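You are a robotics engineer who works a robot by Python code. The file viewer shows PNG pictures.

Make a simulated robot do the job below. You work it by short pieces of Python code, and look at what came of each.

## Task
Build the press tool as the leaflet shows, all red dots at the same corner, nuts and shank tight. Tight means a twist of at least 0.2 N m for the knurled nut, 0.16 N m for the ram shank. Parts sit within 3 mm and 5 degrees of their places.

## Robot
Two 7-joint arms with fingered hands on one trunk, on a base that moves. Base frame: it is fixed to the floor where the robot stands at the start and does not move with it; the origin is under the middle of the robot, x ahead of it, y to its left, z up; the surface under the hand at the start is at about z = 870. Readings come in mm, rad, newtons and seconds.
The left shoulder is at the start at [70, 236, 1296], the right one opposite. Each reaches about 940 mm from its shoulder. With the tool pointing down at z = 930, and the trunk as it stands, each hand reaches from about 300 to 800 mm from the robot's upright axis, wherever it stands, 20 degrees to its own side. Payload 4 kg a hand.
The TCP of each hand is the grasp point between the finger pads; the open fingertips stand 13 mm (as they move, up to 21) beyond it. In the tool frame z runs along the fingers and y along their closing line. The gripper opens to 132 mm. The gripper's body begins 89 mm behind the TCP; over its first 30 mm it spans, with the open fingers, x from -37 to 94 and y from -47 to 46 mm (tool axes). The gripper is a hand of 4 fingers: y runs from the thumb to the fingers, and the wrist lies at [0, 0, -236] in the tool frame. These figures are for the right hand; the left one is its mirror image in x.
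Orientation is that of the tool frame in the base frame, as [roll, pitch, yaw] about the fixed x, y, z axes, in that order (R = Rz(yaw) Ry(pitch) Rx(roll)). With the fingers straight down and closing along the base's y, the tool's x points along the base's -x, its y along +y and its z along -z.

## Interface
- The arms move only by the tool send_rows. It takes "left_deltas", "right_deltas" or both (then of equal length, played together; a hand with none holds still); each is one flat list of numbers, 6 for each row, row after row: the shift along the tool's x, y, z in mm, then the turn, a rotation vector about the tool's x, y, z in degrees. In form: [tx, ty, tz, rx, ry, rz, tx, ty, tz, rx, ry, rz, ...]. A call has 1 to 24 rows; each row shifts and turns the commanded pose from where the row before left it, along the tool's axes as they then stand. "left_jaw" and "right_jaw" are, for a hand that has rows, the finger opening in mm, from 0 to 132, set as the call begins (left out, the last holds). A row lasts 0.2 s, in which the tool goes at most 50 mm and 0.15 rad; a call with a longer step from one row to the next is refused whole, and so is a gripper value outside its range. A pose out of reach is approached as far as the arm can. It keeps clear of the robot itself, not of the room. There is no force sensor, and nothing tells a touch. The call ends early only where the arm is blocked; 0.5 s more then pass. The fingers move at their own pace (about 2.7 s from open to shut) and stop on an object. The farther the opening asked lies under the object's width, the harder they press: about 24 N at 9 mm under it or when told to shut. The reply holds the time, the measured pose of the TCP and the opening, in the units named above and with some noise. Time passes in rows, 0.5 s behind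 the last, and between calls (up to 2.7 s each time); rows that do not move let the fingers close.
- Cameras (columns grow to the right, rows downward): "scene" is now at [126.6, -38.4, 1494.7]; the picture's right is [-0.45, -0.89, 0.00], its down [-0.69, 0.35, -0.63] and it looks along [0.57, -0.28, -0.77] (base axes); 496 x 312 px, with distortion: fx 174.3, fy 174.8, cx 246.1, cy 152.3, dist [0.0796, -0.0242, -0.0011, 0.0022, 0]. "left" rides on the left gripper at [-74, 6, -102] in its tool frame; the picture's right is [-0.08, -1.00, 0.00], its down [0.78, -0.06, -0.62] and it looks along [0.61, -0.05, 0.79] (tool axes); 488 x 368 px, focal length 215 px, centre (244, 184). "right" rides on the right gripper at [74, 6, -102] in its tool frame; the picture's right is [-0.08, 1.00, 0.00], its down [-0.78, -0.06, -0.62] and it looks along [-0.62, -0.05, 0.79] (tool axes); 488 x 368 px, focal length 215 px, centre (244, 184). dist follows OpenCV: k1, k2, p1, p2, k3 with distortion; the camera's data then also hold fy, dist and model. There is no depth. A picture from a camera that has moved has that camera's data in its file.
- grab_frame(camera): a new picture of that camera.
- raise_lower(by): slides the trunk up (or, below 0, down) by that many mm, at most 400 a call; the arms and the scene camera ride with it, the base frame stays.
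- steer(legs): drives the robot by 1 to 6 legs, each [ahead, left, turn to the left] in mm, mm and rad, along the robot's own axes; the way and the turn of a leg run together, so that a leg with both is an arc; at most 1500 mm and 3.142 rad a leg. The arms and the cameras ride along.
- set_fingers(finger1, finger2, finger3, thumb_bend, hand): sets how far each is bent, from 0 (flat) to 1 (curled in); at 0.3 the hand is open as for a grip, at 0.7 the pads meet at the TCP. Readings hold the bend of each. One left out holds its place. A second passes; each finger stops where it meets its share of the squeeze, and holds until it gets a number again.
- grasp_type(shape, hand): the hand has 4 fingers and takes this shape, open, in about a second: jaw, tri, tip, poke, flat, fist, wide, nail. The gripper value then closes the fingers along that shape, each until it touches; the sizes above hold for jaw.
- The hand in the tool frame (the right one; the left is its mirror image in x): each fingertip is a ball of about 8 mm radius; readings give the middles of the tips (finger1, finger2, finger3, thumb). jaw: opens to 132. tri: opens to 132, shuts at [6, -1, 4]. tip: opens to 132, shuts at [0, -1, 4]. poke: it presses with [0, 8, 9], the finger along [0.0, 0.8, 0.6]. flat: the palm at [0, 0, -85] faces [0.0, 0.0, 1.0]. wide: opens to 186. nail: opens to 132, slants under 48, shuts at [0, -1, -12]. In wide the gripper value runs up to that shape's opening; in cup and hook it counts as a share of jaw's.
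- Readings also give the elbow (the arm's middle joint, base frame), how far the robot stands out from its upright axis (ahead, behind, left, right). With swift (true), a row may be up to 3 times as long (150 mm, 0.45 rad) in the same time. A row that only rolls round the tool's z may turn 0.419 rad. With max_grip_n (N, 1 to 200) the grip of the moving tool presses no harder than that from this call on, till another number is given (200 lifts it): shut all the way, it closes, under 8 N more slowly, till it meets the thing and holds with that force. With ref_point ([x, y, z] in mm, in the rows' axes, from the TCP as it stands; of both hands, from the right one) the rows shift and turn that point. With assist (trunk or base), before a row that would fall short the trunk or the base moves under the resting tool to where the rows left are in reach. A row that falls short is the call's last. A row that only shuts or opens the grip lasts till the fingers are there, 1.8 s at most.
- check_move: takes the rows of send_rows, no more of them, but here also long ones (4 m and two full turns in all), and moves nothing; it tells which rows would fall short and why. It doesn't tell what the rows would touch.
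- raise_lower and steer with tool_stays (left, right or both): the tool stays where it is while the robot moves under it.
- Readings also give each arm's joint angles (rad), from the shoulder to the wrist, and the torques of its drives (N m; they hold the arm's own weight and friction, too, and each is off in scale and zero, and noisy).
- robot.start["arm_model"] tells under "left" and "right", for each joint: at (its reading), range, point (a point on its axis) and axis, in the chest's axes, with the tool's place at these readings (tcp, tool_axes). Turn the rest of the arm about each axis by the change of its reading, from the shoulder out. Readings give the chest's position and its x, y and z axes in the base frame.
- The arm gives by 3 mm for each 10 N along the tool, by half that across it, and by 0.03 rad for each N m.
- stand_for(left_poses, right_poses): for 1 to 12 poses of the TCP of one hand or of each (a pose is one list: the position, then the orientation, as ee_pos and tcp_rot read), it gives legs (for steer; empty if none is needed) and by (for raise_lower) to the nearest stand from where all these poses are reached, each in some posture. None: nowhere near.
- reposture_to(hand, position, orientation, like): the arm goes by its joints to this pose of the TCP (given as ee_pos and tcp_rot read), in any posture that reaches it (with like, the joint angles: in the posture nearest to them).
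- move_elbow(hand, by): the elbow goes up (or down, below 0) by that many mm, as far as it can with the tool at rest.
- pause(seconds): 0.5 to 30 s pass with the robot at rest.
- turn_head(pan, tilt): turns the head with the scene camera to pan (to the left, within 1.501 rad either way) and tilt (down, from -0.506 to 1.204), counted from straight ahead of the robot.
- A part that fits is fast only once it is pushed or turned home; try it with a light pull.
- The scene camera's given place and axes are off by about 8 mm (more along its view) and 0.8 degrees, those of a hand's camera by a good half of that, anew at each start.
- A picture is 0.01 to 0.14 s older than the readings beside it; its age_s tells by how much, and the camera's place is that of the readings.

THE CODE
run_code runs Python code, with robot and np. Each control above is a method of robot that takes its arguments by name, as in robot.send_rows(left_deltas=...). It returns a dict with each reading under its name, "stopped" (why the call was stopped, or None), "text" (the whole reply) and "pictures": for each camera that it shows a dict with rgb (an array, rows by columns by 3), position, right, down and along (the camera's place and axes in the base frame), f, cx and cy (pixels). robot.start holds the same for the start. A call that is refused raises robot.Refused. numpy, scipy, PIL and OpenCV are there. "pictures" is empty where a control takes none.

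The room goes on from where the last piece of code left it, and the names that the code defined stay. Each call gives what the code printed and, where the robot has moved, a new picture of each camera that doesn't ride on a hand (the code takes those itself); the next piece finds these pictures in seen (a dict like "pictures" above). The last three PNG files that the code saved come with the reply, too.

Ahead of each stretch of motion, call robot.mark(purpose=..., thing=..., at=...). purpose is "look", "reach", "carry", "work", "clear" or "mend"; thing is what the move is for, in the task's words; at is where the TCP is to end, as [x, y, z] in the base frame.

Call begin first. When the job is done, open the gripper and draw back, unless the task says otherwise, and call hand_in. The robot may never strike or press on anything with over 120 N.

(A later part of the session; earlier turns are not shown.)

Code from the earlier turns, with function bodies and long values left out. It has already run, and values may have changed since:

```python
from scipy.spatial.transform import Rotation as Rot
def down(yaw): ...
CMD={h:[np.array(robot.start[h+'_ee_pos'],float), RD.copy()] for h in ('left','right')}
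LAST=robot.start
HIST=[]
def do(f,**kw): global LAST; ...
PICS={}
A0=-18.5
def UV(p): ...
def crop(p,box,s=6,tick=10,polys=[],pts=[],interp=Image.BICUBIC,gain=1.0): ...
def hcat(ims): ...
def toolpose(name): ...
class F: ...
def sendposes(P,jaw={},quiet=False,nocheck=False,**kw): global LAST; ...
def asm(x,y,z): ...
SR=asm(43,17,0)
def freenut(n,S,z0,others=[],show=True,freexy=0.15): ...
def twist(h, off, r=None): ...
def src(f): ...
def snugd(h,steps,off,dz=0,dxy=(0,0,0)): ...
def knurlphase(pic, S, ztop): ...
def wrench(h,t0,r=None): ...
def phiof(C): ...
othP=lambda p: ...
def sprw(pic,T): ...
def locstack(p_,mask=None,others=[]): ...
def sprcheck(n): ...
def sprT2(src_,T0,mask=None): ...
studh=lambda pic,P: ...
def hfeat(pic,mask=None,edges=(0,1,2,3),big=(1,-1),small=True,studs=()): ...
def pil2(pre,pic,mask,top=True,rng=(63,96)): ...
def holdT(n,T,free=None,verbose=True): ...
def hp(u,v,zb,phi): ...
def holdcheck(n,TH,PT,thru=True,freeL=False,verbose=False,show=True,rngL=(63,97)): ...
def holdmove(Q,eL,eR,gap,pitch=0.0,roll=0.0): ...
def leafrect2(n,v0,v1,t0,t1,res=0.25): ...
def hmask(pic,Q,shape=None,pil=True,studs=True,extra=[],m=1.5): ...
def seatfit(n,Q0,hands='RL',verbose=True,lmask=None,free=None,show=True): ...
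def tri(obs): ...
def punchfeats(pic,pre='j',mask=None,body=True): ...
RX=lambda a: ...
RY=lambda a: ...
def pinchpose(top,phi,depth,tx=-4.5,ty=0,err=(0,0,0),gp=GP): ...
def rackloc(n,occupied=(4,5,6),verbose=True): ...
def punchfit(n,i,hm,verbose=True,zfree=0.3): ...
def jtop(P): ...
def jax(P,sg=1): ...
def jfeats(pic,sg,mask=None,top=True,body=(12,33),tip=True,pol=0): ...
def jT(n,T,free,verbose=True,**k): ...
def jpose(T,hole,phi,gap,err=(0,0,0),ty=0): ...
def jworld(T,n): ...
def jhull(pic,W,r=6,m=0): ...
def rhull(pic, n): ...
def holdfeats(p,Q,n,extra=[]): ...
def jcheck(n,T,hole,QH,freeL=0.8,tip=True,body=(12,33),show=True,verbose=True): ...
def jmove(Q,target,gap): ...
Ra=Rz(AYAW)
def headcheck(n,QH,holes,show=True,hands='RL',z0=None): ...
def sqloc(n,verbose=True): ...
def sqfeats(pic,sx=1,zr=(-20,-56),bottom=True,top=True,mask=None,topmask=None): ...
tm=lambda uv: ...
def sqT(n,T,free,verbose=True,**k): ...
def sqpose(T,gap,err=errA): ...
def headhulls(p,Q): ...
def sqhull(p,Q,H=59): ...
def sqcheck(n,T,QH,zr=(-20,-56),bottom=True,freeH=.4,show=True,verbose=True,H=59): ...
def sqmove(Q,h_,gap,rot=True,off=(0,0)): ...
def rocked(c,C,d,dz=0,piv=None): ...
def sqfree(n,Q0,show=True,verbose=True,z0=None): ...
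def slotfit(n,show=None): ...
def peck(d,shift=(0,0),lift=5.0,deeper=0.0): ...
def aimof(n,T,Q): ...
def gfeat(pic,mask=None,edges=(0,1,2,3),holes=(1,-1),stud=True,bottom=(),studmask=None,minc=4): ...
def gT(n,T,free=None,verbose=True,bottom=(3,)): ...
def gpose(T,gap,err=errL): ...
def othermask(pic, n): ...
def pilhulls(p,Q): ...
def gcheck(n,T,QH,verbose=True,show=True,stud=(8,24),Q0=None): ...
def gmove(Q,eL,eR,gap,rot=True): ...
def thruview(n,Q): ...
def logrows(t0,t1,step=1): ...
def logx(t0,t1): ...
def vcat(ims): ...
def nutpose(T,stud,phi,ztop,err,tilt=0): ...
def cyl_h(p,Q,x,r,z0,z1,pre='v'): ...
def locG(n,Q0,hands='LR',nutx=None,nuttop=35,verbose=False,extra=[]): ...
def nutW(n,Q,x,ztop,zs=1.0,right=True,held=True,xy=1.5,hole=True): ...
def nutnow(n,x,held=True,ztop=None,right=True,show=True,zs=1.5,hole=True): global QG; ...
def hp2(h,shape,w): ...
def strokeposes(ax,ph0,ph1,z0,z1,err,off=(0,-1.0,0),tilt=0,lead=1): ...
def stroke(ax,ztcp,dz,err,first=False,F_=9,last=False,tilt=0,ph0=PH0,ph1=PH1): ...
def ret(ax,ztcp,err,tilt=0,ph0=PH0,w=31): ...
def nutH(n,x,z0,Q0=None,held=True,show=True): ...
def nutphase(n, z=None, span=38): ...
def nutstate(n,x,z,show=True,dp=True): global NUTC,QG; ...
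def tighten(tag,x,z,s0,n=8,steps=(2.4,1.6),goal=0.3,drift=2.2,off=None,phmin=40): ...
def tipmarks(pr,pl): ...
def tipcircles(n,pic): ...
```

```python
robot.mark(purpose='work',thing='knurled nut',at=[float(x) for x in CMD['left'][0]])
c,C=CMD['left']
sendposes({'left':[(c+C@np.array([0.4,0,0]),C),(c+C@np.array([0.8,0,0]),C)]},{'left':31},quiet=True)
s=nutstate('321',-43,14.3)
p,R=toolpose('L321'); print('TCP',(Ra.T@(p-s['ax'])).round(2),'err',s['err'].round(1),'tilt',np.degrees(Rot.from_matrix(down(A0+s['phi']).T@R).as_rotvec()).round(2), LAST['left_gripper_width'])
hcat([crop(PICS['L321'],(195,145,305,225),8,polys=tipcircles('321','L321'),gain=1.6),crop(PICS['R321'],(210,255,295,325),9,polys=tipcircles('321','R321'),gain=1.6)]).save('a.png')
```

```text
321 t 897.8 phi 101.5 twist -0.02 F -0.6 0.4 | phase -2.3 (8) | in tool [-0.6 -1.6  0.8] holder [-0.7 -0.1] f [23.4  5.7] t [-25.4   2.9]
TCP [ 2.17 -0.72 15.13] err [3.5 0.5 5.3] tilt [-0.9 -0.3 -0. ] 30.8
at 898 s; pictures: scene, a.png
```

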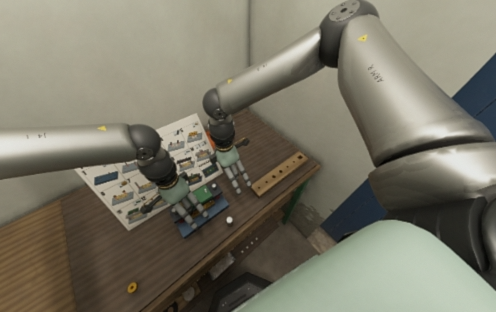

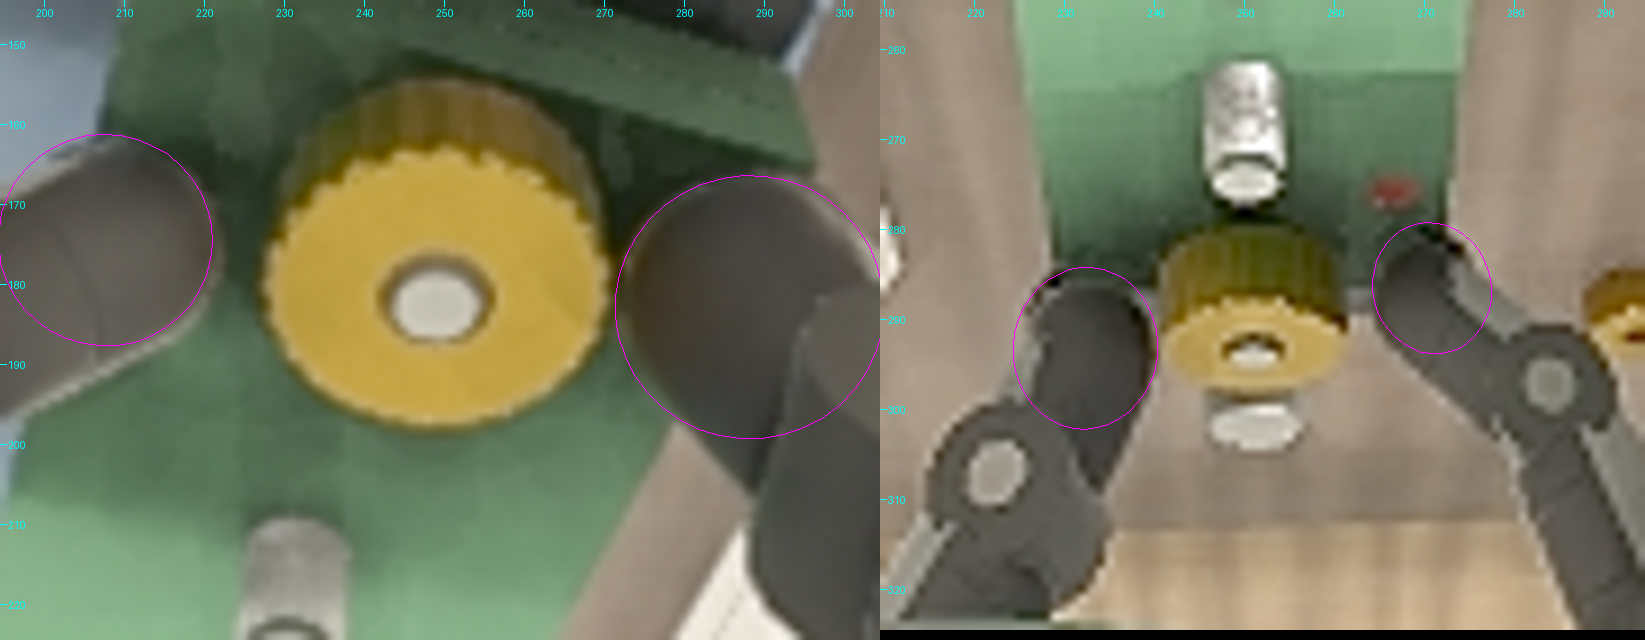

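```python
c,C=CMD['left']; c2=c+C@np.array([0,-0.3,0])-[0,0,1.3]
T0=np.array(LAST['left_joint torques'])
sendposes({'left':[((c+c2)/2,C),(c2,C),(c2,C),(c2,C),(c2,C),(c2,C)]},{'left':0},quiet=True,max_grip_n=200)
s=nutstate('322',-43,14.3)
p,R=toolpose('L322'); print('TCP',(Ra.T@(p-s['ax'])).round(2),'err',s['err'].round(1),LAST['left_gripper_width'],LAST['left_bend'],wrench('left',T0).round(1))
hcat([crop(PICS['L322'],(195,145,305,225),8,polys=tipcircles('322','L322'),gain=1.6),crop(PICS['R322'],(210,255,295,325),9,polys=tipcircles('322','R322'),gain=1.6)]).save('a.png')
```

```text
322 t 899.7 phi 101.5 twist -0.07 F 3.4 0.4 | phase -1.6 (6) | in tool [ 0.5 -0.7 -0.4] holder [-0.9 -0.1] f [16.2  3.9] t [-18.7   2.7]
TCP [ 0.88 -0.17 13.93] err [4.1 1.7 5.4] 20.3 [0.22, 0.66, 0.2, 0.64] [-0.7 -2.4  0. ]
at 900 s; pictures: scene, a.png
```

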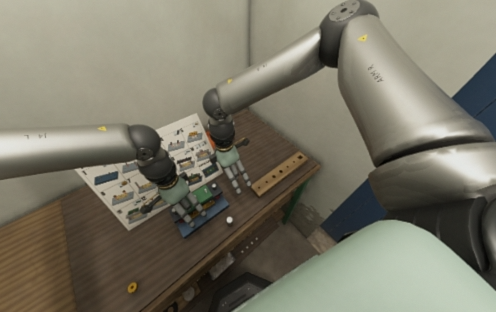

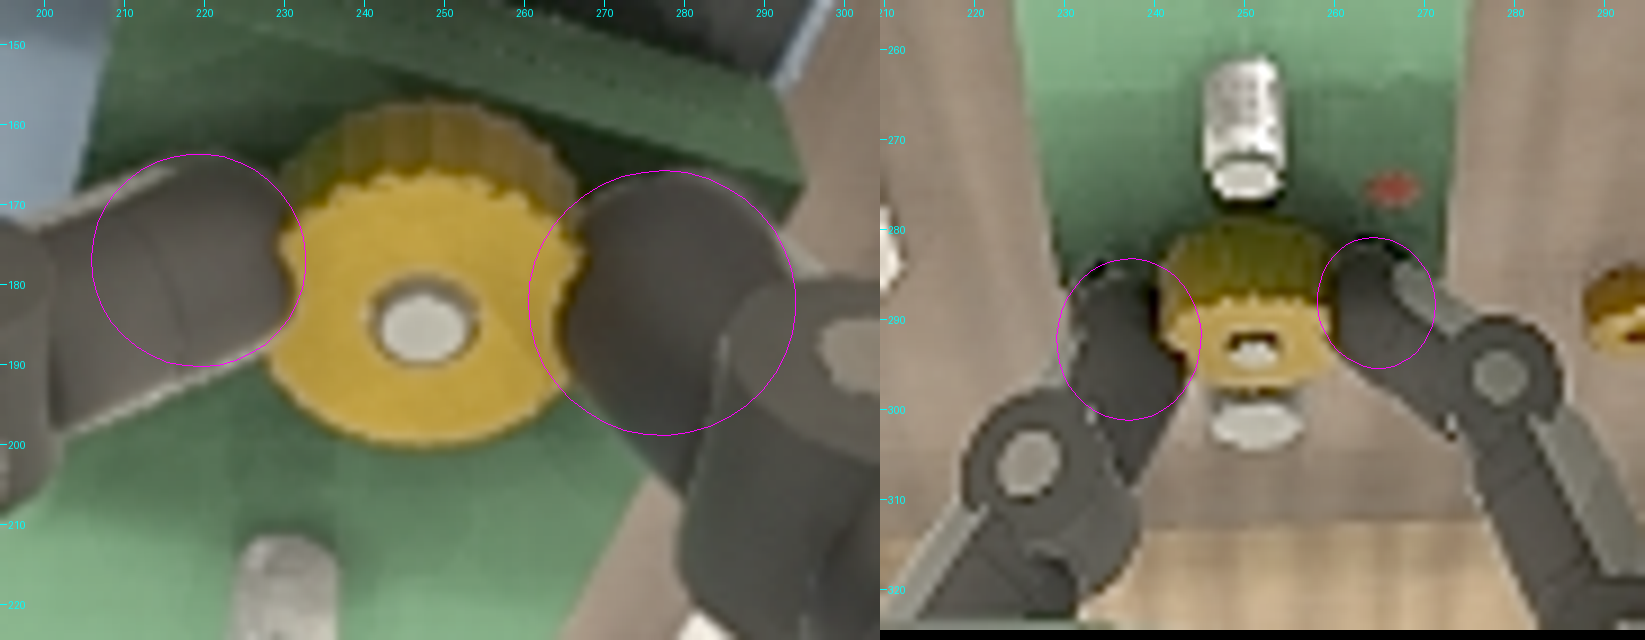

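```python
import linecache
keys=sorted([k for k in linecache.cache if k.startswith('code')],key=lambda k:int(k[4:]) if k[4:].isdigit() else 0)
print(len(keys),keys[:3],keys[-3:])
hits=[k for k in keys if any("grasp_type" in l and "'tip'" in l for l in linecache.cache[k][2])]
print(hits)
hits2=[k for k in keys if any("snug" in l for l in linecache.cache[k][2])]
print(hits2)
```

```text
458 ['code0', 'code1', 'code2'] ['code455', 'code456', 'code457']
['code43', 'code78', 'code193', 'code277', 'code283', 'code352', 'code428', 'code457']
['code190', 'code194', 'code198', 'code199', 'code209', 'code211', 'code221', 'code226', 'code230', 'code234', 'code239', 'code242', 'code246', 'code247', 'code250', 'code251', 'code253', 'code254', 'code255', 'code256', 'code259', 'code268', 'code271', 'code274', 'code275', 'code278', 'code279', 'code421', 'code422', 'code443', 'code448', 'code457']
at 900 s; pictures: none, as the robot has not moved
```

```python
ns=[n for n in PICS if n.startswith(('L196','L197','L198'))]; print(ns)
ims=[]
for n in ns:
    rd=PICS[n]['read']; ft=np.array(rd['left_fingertips']); print(n,rd['time_s'],rd['left_gripper_width'],rd['left_bend'],ft[1],ft[3],rd['left_joint torques'][4:])
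    ims.append(crop(PICS[n],(205,145,295,215),5,polys=tipcircles(n[1:],n),gain=1.5))
vcat([hcat(ims[i:i+4]) for i in range(0,len(ims),4)]).save('a.png')
```

```text
['L196', 'L197_0', 'L197_1', 'L197_2', 'L197_3', 'L197_4', 'L197_5', 'L198_0', 'L198_1', 'L198_2', 'L198_3']
L196 564.3 19.3 [0.27, 0.65, 0.26, 0.65] [-0.2 17.1  5.9] [ -0.5 -16.9   3.1] [0.11, -0.04, 0.12]
L197_0 565.0 19.2 [0.27, 0.65, 0.27, 0.65] [-0.2 17.1  5.9] [ -0.5 -16.9   3.1] [0.1, -0.41, -0.03]
L197_1 565.8 17.2 [0.27, 0.67, 0.27, 0.65] [ 0.2 13.5  4.1] [ -1.4 -14.3   1.7] [0.17, -0.08, 0.04]
L197_2 566.5 17.3 [0.27, 0.67, 0.27, 0.66] [ 0.2 13.5  4.1] [ -1.4 -14.3   1.7] [0.04, 0.18, -0.02]
L197_3 567.1 16.8 [0.27, 0.67, 0.27, 0.66] [ 0.2 13.5  4.1] [ -1.4 -14.3   1.7] [0.53, 0.12, 0.02]
L197_4 567.9 16.7 [0.27, 0.67, 0.27, 0.66] [ 0.2 13.5  4.1] [ -1.4 -14.3   1.7] [0.66, -0.02, -0.12]
L197_5 568.6 16.7 [0.27, 0.67, 0.27, 0.66] [ 0.2 13.5  4.1] [ -1.4 -14.3   1.7] [0.35, -0.51, -0.16]
L198_0 569.2 16.4 [0.27, 0.67, 0.27, 0.66] [ 0.2 13.5  4.1] [ -1.4 -14.3   1.7] [-0.09, -0.4, -0.18]
L198_1 569.9 16.2 [0.27, 0.67, 0.27, 0.66] [ 0.2 13.5  4.1] [ -1.4 -14.3   1.7] [0.31, -0.29, -0.05]
L198_2 570.6 16.5 [0.27, 0.67, 0.27, 0.66] [ 0.2 13.5  4.1] [ -1.4 -14.3   1.7] [0.42, -0.33, -0.16]
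L198_3 571.5 15.0 [0.27, 0.67, 0.27, 0.66] [ 0.1 13.6  3.8] [  0.3 -12.    1.8] [-0.92, 0.76, 0.15]
at 900 s; pictures: a.png
```

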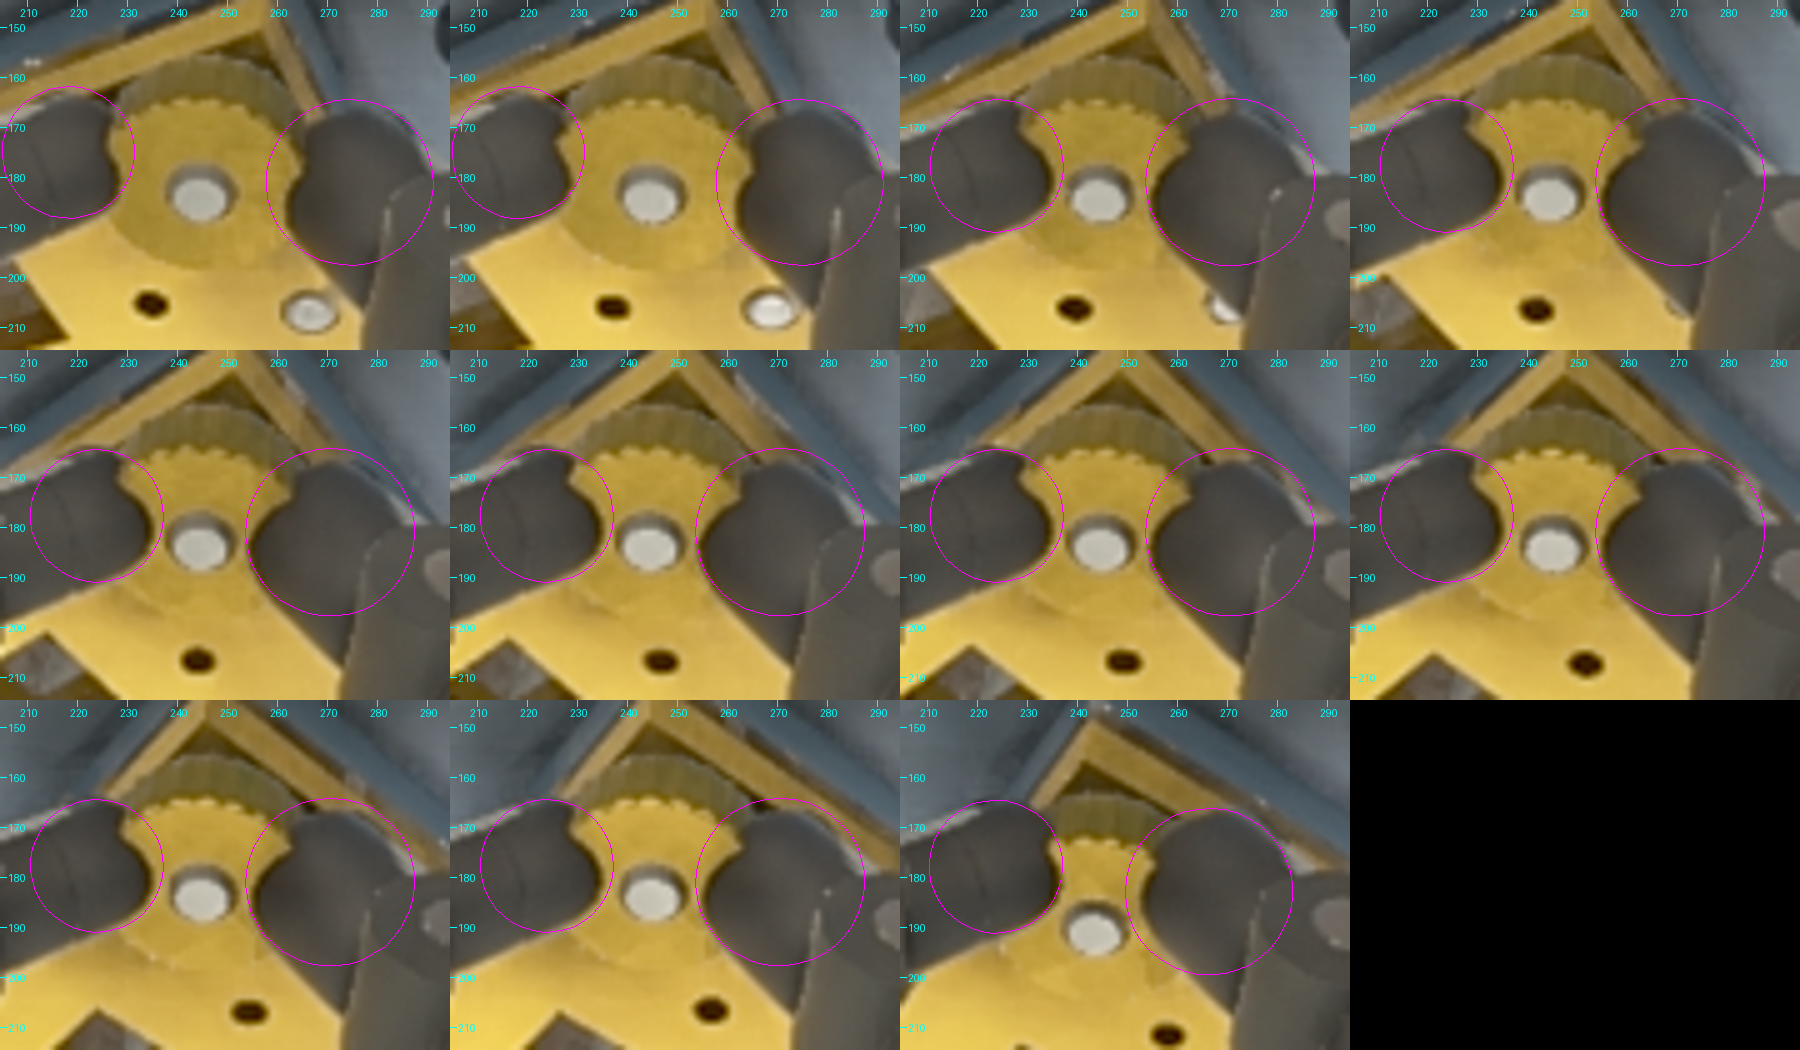

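```python
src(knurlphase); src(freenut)
for n in ['L195']+ns:
    p,R=toolpose(n); rd=PICS[n]['read']
    print(n,'phi %.1f'%phiof(R),np.round(knurlphase(n,SR,43.1),1),'tw %.2f %.1f %.1f'%twist('left',(0,1,5),rd))
print(Ra.T@(SR-asm(0,0,0)))
```

```text
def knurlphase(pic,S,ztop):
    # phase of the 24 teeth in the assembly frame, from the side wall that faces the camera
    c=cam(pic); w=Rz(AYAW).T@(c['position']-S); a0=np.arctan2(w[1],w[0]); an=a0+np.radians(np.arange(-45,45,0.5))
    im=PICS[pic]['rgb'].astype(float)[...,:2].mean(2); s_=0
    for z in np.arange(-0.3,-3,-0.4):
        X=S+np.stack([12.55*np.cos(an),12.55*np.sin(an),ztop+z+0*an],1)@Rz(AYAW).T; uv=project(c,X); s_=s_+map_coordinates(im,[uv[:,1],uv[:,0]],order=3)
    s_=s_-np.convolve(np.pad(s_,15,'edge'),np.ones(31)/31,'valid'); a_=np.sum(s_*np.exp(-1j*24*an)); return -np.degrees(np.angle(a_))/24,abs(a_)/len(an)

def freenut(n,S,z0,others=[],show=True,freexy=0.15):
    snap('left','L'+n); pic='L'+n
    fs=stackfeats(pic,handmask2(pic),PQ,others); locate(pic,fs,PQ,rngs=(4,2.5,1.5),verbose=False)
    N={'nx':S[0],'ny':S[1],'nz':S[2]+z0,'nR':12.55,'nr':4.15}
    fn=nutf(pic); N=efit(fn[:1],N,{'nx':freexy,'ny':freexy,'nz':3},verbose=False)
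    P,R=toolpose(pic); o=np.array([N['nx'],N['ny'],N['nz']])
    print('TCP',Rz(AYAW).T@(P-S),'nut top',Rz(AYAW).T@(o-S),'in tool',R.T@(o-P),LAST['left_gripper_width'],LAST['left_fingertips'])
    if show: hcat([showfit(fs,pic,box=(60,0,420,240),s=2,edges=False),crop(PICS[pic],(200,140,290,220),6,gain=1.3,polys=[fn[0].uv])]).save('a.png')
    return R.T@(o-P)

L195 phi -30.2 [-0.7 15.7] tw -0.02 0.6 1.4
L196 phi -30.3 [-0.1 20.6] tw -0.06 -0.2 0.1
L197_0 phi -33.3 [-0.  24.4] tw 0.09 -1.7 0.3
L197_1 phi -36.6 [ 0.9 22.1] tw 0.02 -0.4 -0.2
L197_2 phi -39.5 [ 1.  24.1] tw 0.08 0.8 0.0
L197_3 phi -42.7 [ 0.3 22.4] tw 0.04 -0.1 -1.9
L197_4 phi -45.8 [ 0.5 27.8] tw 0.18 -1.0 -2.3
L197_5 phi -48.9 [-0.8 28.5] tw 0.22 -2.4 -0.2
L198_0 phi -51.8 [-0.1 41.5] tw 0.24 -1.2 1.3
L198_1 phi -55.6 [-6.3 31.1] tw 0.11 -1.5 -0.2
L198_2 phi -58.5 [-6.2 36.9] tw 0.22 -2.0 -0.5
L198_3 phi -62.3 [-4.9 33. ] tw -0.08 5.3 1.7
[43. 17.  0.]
at 900 s; pictures: none, as the robot has not moved
```

```python
last=None
for i,r in enumerate(HIST):
    if r['time_s']<575: continue
    for h in ('left','right'):
        if h+'_fingertips' not in r: continue
        ft=np.array(r[h+'_fingertips']); gap=ft[1,1]-ft[3,1]; w=r[h+'_gripper_width']
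        if r[h+'_shape']=='tip' and w<29:
            key=(h,round(gap),round(w))
            if key!=last and r['time_s']<868: print(i,'%.1f'%r['time_s'],h[0],UV(np.array(r[h+'_ee_pos'])).round(),round(r[h+'_ee_pos'][2]),'w',w,'gap-18 %.1f'%(gap-18),r[h+'_bend'])
            last=key
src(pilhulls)
```

```text
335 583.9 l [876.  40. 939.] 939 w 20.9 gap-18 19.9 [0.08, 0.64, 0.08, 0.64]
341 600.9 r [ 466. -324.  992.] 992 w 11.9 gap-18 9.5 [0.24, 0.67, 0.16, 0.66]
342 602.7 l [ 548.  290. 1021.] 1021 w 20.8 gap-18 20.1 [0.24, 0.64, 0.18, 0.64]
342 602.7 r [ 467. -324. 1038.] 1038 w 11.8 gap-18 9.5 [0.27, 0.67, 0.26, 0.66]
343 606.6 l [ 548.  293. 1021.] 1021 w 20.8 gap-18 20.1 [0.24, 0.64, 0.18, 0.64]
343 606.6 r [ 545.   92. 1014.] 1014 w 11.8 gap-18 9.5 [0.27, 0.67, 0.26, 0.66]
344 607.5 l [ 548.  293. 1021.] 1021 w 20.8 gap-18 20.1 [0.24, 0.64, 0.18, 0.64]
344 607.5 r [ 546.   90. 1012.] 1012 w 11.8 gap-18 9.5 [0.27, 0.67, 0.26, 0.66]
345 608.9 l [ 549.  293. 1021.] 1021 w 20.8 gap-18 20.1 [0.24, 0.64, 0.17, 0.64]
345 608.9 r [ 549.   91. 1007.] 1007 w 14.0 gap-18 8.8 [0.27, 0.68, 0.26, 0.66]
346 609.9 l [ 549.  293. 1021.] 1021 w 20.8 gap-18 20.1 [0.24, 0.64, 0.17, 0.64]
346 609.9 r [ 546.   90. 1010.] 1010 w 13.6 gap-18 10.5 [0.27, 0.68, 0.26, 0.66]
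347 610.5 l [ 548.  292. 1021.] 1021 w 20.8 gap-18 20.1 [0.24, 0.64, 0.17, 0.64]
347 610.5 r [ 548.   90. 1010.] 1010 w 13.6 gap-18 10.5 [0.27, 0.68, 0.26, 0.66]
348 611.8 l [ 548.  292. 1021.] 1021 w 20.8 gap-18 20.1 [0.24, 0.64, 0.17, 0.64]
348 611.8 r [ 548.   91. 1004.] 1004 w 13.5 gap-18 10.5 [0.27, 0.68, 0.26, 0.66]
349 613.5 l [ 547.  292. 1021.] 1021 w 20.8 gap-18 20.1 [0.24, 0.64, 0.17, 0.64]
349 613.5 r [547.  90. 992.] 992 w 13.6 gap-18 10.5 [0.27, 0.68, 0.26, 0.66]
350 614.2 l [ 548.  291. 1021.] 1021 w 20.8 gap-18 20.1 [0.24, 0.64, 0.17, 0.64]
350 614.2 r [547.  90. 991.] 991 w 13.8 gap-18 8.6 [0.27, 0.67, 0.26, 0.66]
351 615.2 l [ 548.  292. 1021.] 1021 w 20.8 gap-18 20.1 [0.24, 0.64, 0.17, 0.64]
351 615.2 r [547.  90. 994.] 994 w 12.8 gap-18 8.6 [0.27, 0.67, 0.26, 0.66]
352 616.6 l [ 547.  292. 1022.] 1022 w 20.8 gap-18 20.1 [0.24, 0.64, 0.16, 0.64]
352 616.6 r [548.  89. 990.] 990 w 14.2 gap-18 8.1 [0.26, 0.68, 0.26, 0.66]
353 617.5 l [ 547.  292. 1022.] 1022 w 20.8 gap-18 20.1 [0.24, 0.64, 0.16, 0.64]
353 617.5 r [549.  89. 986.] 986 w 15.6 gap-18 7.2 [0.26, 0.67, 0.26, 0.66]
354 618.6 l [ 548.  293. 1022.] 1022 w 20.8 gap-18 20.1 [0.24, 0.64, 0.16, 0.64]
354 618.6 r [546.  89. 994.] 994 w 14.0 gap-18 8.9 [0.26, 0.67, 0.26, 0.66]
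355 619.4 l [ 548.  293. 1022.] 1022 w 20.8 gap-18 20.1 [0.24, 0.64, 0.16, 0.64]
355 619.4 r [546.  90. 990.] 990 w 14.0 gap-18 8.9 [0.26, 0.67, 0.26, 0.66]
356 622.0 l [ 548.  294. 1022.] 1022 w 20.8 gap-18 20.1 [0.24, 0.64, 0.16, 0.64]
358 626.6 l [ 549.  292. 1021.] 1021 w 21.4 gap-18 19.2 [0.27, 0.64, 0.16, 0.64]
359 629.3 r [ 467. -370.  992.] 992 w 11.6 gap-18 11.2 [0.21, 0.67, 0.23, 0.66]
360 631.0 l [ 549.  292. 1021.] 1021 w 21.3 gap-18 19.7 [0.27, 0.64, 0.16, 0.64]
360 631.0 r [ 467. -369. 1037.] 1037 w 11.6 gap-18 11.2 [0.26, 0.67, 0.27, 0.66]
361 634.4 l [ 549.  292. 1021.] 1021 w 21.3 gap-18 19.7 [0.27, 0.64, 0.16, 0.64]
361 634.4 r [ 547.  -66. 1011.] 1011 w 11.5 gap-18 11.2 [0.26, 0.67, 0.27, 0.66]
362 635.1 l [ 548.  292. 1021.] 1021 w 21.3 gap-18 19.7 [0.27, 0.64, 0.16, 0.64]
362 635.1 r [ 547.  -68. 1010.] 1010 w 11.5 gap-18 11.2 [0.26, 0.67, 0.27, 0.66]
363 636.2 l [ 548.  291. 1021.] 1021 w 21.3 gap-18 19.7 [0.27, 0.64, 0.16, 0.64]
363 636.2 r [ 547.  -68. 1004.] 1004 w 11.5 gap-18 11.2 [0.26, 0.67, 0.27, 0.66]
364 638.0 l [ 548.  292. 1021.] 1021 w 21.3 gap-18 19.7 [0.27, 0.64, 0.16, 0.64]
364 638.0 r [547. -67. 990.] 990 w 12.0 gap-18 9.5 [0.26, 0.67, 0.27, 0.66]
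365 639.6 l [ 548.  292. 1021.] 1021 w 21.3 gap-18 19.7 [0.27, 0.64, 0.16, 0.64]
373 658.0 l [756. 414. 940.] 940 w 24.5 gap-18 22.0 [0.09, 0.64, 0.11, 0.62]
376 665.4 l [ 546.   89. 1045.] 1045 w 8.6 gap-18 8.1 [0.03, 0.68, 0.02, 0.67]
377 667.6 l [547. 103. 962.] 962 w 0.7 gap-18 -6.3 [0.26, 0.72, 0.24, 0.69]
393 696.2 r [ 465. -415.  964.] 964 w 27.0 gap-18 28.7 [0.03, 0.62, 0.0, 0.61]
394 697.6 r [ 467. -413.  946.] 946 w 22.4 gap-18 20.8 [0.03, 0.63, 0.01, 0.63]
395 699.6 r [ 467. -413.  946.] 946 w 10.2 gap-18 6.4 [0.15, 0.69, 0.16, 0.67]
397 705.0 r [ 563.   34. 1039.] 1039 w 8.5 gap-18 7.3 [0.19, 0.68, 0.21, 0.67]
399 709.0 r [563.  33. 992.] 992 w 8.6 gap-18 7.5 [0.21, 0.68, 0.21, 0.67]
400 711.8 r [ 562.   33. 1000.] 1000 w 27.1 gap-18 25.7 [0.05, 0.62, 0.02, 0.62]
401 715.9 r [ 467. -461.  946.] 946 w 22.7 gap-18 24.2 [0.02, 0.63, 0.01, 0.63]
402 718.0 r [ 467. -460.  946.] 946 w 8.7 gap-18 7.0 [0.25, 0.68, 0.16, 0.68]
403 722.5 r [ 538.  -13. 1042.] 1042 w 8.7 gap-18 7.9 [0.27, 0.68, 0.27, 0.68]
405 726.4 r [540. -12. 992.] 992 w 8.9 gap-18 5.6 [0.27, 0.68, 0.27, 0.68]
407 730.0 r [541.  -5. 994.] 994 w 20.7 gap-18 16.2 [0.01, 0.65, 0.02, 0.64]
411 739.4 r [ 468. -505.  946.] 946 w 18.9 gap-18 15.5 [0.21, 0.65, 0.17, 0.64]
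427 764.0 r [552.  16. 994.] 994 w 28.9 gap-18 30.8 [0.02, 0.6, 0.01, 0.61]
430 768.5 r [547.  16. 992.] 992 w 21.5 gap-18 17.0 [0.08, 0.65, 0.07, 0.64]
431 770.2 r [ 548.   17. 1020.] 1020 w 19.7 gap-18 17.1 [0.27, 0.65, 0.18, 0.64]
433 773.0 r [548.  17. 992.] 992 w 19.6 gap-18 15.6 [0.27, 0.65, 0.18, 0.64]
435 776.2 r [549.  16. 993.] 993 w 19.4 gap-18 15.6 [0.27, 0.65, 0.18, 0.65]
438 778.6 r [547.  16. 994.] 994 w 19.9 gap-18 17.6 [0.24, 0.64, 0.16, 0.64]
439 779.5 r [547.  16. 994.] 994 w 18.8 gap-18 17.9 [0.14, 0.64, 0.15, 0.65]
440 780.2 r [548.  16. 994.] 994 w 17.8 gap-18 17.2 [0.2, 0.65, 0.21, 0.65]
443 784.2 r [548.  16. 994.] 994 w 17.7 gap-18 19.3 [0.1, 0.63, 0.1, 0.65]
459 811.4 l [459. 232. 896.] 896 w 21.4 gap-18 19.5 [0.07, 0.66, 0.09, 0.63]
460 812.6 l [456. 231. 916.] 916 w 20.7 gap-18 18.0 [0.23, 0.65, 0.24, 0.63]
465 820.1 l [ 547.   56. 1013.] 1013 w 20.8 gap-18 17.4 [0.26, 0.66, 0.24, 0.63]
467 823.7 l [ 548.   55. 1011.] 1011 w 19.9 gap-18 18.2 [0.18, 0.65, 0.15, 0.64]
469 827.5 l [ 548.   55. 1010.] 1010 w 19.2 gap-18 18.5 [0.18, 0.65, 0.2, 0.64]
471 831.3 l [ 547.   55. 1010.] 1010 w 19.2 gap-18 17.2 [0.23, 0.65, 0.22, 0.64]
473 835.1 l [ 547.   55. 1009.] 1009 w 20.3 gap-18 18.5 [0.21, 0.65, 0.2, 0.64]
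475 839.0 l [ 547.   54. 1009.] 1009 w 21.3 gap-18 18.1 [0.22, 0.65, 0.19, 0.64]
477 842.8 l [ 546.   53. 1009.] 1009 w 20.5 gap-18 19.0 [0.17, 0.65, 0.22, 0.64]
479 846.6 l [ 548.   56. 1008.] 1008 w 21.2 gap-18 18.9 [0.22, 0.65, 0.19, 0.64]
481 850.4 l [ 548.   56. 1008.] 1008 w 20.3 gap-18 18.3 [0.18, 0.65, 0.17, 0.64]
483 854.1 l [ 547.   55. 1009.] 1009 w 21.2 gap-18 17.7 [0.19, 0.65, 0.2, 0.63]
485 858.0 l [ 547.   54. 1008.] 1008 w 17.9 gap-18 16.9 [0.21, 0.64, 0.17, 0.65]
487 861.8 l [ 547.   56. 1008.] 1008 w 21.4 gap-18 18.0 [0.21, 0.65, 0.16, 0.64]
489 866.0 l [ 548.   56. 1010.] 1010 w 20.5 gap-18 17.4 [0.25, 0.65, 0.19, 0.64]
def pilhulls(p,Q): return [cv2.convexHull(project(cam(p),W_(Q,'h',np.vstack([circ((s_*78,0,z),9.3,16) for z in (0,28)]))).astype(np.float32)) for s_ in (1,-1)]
at 900 s; pictures: none, as the robot has not moved
```

```python
def tighten2(tag,x,z,s0,n=4,steps=(2.6,1.8),goal=0.33,off=(0,-0.8,0),gain=0.8,phmin=40,xt=-0.2):
    prev=s0; hist=[]
    for k in range(n):
        dx=float(np.clip(gain*(prev['it'][0]-xt),-1.5,1.5))
        snugd('left',steps,off,dxy=(dx,0,0))
        s=nutstate('%s_%d'%(tag,k),x,z); mv=(s['ph']-prev['ph']+11)%15-11; ft=np.array(LAST['left_fingertips'])
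        print('     dx %.1f nut moved %.1f, hand %.1f gap %.1f w %.1f'%(dx,mv,s['phi']-prev['phi'],ft[1,1]-ft[3,1]-18,LAST['left_gripper_width']),LAST['left_bend'],'wr',wrench('left',T0).round(1)); s['mv']=mv; hist.append(s); prev=s
        if s['tw'][0]>goal or np.hypot(*s['tw'][1:])>10 or abs(s['it'][0])>2.8 or s['phi']<phmin: break
    return hist
robot.mark(purpose='work',thing='knurled nut',at=[float(x) for x in CMD['left'][0]])
H2=tighten2('323',-43,14.3,s,n=4)
hcat([crop(PICS[n],(205,145,295,215),5,gain=1.4) for n in ['L323_%d'%k for k in range(len(H2))]]).save('a.png')
```

```text
323_0 t 900.4 phi 97.5 twist 0.03 F 3.7 -0.1 | phase -1.1 (6) | in tool [ 0.2 -0.6 -0.2] holder [-1.   0.2] f [16.2  3.9] t [-18.7   2.7]
     dx 0.6 nut moved 0.5, hand -4.0 gap 16.9 w 20.3 [0.26, 0.66, 0.22, 0.64] wr [-0.2 -1.2  2.6]
323_1 t 901.1 phi 92.9 twist 0.06 F 1.5 0.4 | phase -1.7 (7) | in tool [-0.3 -0.7  0.1] holder [-0.8  0.2] f [16.2  3.9] t [-18.7   2.7]
     dx 0.3 nut moved -0.6, hand -4.6 gap 16.9 w 19.7 [0.26, 0.66, 0.22, 0.64] wr [-0.6 -1.4  1.3]
323_2 t 902.0 phi 88.7 twist 0.12 F -1.0 -0.4 | phase -2.9 (8) | in tool [-0.5 -0.4 -0.1] holder [-1.1  0.3] f [16.2  3.9] t [-17.9   3.3]
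     dx -0.1 nut moved -1.2, hand -4.2 gap 16.1 w 19.6 [0.26, 0.66, 0.22, 0.64] wr [-0.5 -0.7 -1.7]
323_3 t 902.6 phi 84.4 twist 0.13 F -0.2 -0.8 | phase -2.7 (9) | in tool [-0.3 -0.3 -0.1] holder [-1.1  0.3] f [16.2  3.9] t [-17.9   3.3]
     dx -0.3 nut moved 0.2, hand -4.3 gap 16.1 w 19.6 [0.26, 0.66, 0.22, 0.64] wr [0.1 1.3 1. ]
at 903 s; pictures: scene, a.png
```

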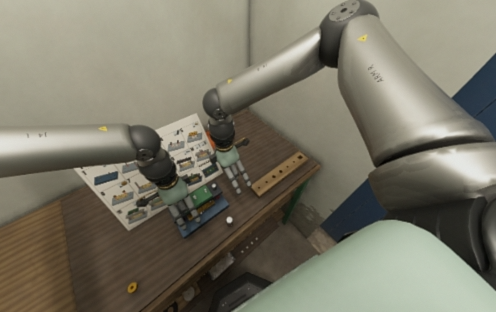

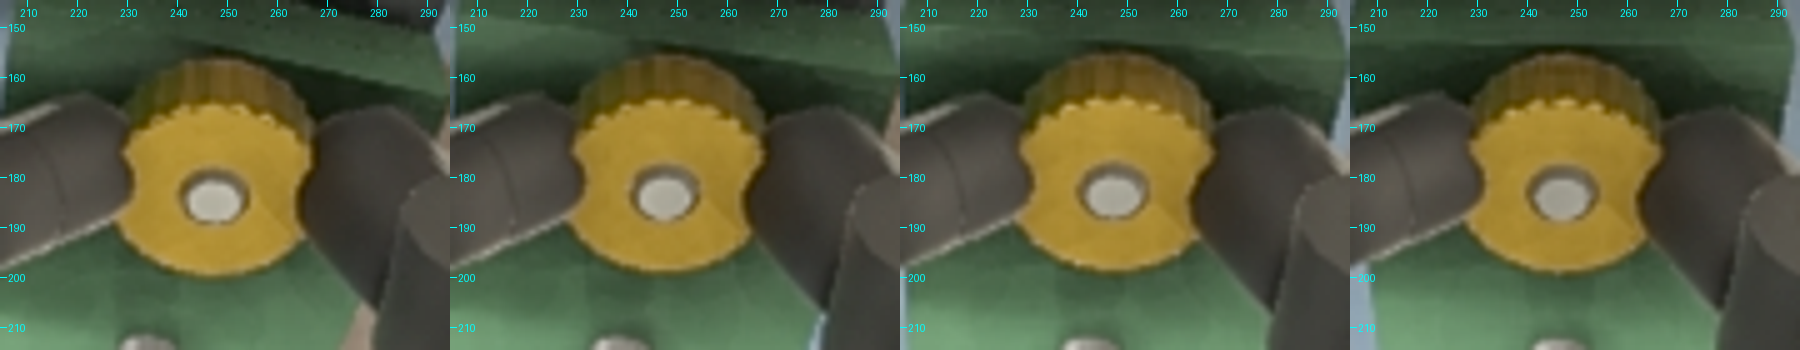

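```python
H3=tighten2('324',-43,14.3,H2[-1],n=5,goal=0.36)
hcat([crop(PICS[n],(205,145,295,215),4,gain=1.4) for n in ['L324_%d'%k for k in range(len(H3))]]).save('a.png')
```

```text
324_0 t 903.2 phi 80.1 twist 0.24 F -0.4 0.2 | phase -5.3 (7) | in tool [-0.7 -0.4 -0.2] holder [-1.1  0.3] f [16.2  3.9] t [-17.9   3.3]
     dx -0.1 nut moved -2.6, hand -4.3 gap 16.1 w 19.6 [0.26, 0.66, 0.22, 0.64] wr [-0.   1.6  1.7]
324_1 t 903.8 phi 75.5 twist 0.23 F -0.7 -0.3 | phase 6.9 (6) | in tool [-0.3 -0.4  0.2] holder [-1.   0.4] f [16.2  3.9] t [-17.9   3.3]
     dx -0.4 nut moved -2.8, hand -4.5 gap 16.1 w 19.5 [0.26, 0.66, 0.22, 0.64] wr [-0.   0.4  1.2]
324_2 t 904.4 phi 71.3 twist 0.25 F -1.0 -0.6 | phase 4.1 (8) | in tool [-0.1 -0.4 -0. ] holder [-1.   0.4] f [16.2  3.9] t [-17.9   3.3]
     dx -0.1 nut moved -2.8, hand -4.2 gap 16.1 w 19.5 [0.26, 0.66, 0.22, 0.64] wr [0.6 0.9 0.9]
324_3 t 905.0 phi 67.0 twist 0.23 F -0.6 1.5 | phase 1.8 (8) | in tool [-0.4 -0.5 -0.4] holder [-1.   0.5] f [16.2  3.9] t [-17.9   3.3]
     dx 0.1 nut moved -2.3, hand -4.3 gap 16.1 w 19.5 [0.26, 0.66, 0.22, 0.64] wr [-1.5  1.3  1. ]
324_4 t 905.6 phi 62.5 twist 0.28 F -0.8 0.3 | phase -0.3 (8) | in tool [-0.1 -0.5 -0.4] holder [-0.8  0.3] f [16.2  3.9] t [-17.9   3.3]
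     dx -0.2 nut moved -2.1, hand -4.5 gap 16.1 w 19.5 [0.26, 0.66, 0.22, 0.64] wr [0.2 0.1 0.3]
at 906 s; pictures: scene, a.png
```

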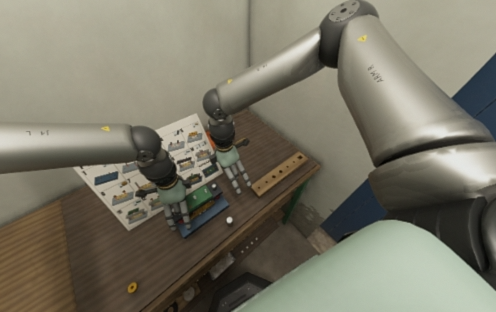

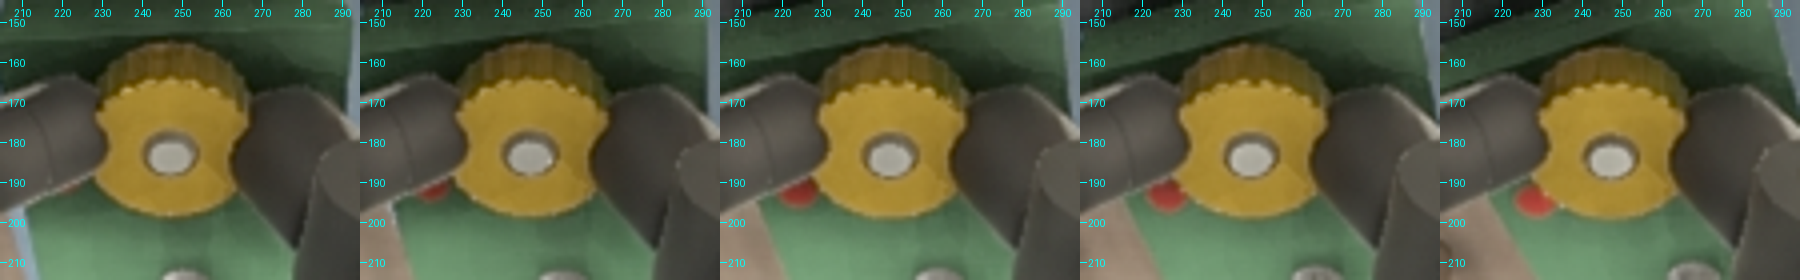

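```python
H4=tighten2('325',-43,14.3,H3[-1],n=5,goal=0.42,phmin=44)
hcat([crop(PICS[n],(205,145,295,215),4,gain=1.4) for n in ['L325_%d'%k for k in range(len(H4))]]).save('a.png')
# zero of the j7 torque by direction of the last turn, hand open
rows=[]
for a,b in zip(HIST[:-1],HIST[1:]):
    if 'left_joint angles' not in a or 'left_joint angles' not in b: continue
    R=Rot.from_euler('xyz',b['left_tcp_rot']).as_matrix(); d=b['left_joint angles'][6]-a['left_joint angles'][6]
    if R[2,2]<-0.99 and b['left_gripper_width']>28: rows.append((d,b['left_joint torques'][2+4],twist('left',(0,0,0),b)[0]))
rows=np.array(rows)
for nm,m in (('pos',rows[:,0]>0.03),('neg',rows[:,0]<-0.03),('still',abs(rows[:,0])<=0.03)): print(nm,m.sum(),rows[m,1].mean().round(3),rows[m,2].mean().round(3),rows[m,2].std().round(3))
```

```text
325_0 t 906.6 phi 58.3 twist 0.25 F 1.0 0.2 | phase -3.2 (7) | in tool [ 0.2 -0.5  0.1] holder [-0.5  0.2] f [16.2  3.9] t [-17.9   3.3]
     dx 0.1 nut moved -2.9, hand -4.2 gap 16.1 w 19.5 [0.26, 0.66, 0.22, 0.64] wr [-0.9 -0.7 -1.3]
325_1 t 907.4 phi 53.6 twist 0.28 F 2.3 0.5 | phase -4.5 (7) | in tool [-0.5 -0.4 -0.3] holder [-0.4  0.6] f [16.2  3.9] t [-17.9   3.3]
     dx 0.3 nut moved -1.3, hand -4.8 gap 16.1 w 19.6 [0.26, 0.66, 0.22, 0.64] wr [-1.5 -0.8 -2.1]
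325_2 t 908.3 phi 49.3 twist 0.30 F 0.1 0.4 | phase 7.2 (7) | in tool [-0.2 -0.4  0.3] holder [-0.1 -0.1] f [16.2  3.9] t [-17.9   3.3]
     dx -0.2 nut moved -3.3, hand -4.2 gap 16.1 w 19.6 [0.26, 0.66, 0.22, 0.64] wr [ 0.   0.1 -0.9]
325_3 t 909.5 phi 45.0 twist 0.26 F -0.9 1.7 | phase 4.9 (7) | in tool [-0.  -0.6  0.2] holder [-0.1 -0.2] f [16.2  3.9] t [-17.9   3.3]
     dx -0.0 nut moved -2.3, hand -4.3 gap 16.1 w 19.6 [0.26, 0.66, 0.22, 0.64] wr [-1.8  2.3 -0.2]
325_4 t 910.2 phi 40.9 twist 0.52 F -0.6 2.6 | phase 2.4 (7) | in tool [ 0.2 -0.7  0.3] holder [-0.2 -0.3] f [16.2  3.9] t [-17.9   3.3]
     dx 0.1 nut moved -2.5, hand -4.1 gap 16.1 w 20.0 [0.26, 0.66, 0.22, 0.64] wr [-1.6  2.8 -2.1]
pos 51 0.047 0.016 0.046
neg 16 0.069 -0.006 0.047
still 167 0.062 0.001 0.045
at 910 s; pictures: scene, a.png
```

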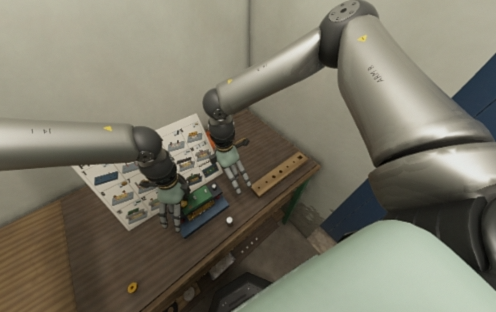

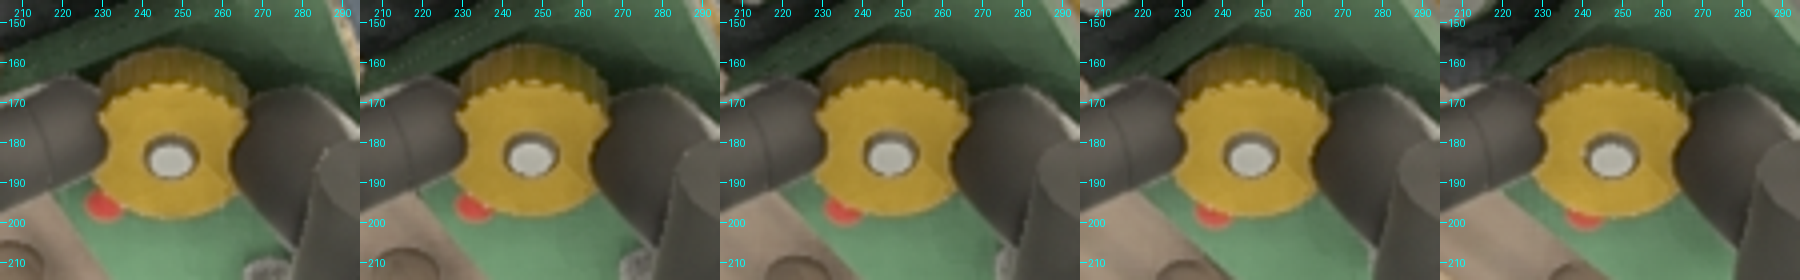

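```python
tw=[]
for k in range(8):
    r=robot.grab_frame(camera='left'); 
    if 'left_joint torques' in r: tw.append(twist('left',(0,-0.7,4),r)); print(r['time_s'],r['left_joint torques'])
    else: print(list(r.keys())); break
print(np.round(tw,2))
print([ (n,PICS[n]['read']['left_joint torques'][4:]) for n in ('L325_3','R325_3','L325_4','R325_4')])
hcat([crop(PICS['L325_4'],(150,110,350,260),4,gain=1.4),crop(PICS['R325_4'],(200,245,310,330),7,gain=1.4)]).save('a.png')
```

```text
['stopped', 'text', 'taken', 'pictures']
[]
[('L325_3', [-0.25, 0.23, -0.2]), ('R325_3', [-0.25, 0.23, -0.2]), ('L325_4', [-0.3, 0.42, -0.46]), ('R325_4', [-0.3, 0.42, -0.46])]
at 910 s; pictures: a.png
```

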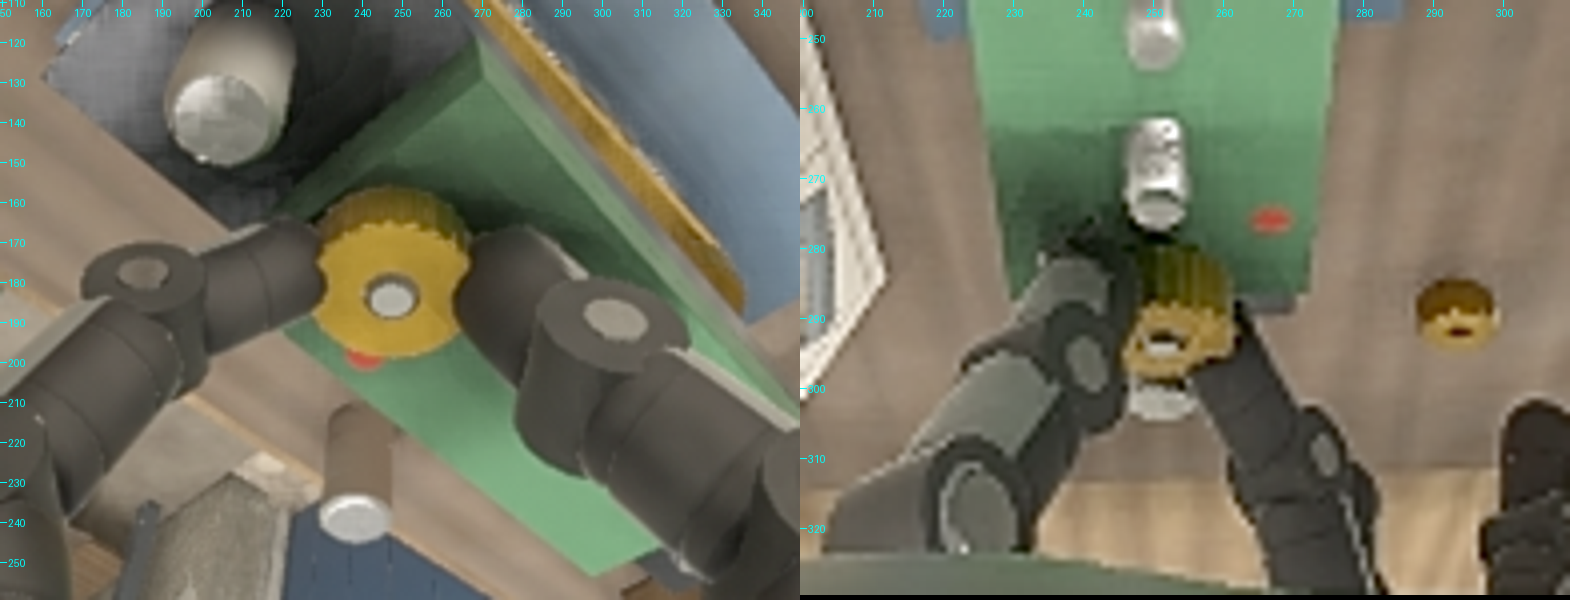

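```python
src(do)
tw=[]
for k in range(3):
    r=do(robot.pause,seconds=0.5); tw.append(twist('left',(0,-0.7,4),r)); 
print(np.round(tw,2), LAST['time_s'])
```

```text
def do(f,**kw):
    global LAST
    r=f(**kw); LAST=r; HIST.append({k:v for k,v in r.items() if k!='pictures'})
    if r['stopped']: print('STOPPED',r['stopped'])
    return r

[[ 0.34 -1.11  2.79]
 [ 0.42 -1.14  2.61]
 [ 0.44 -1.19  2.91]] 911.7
at 912 s; pictures: scene
```

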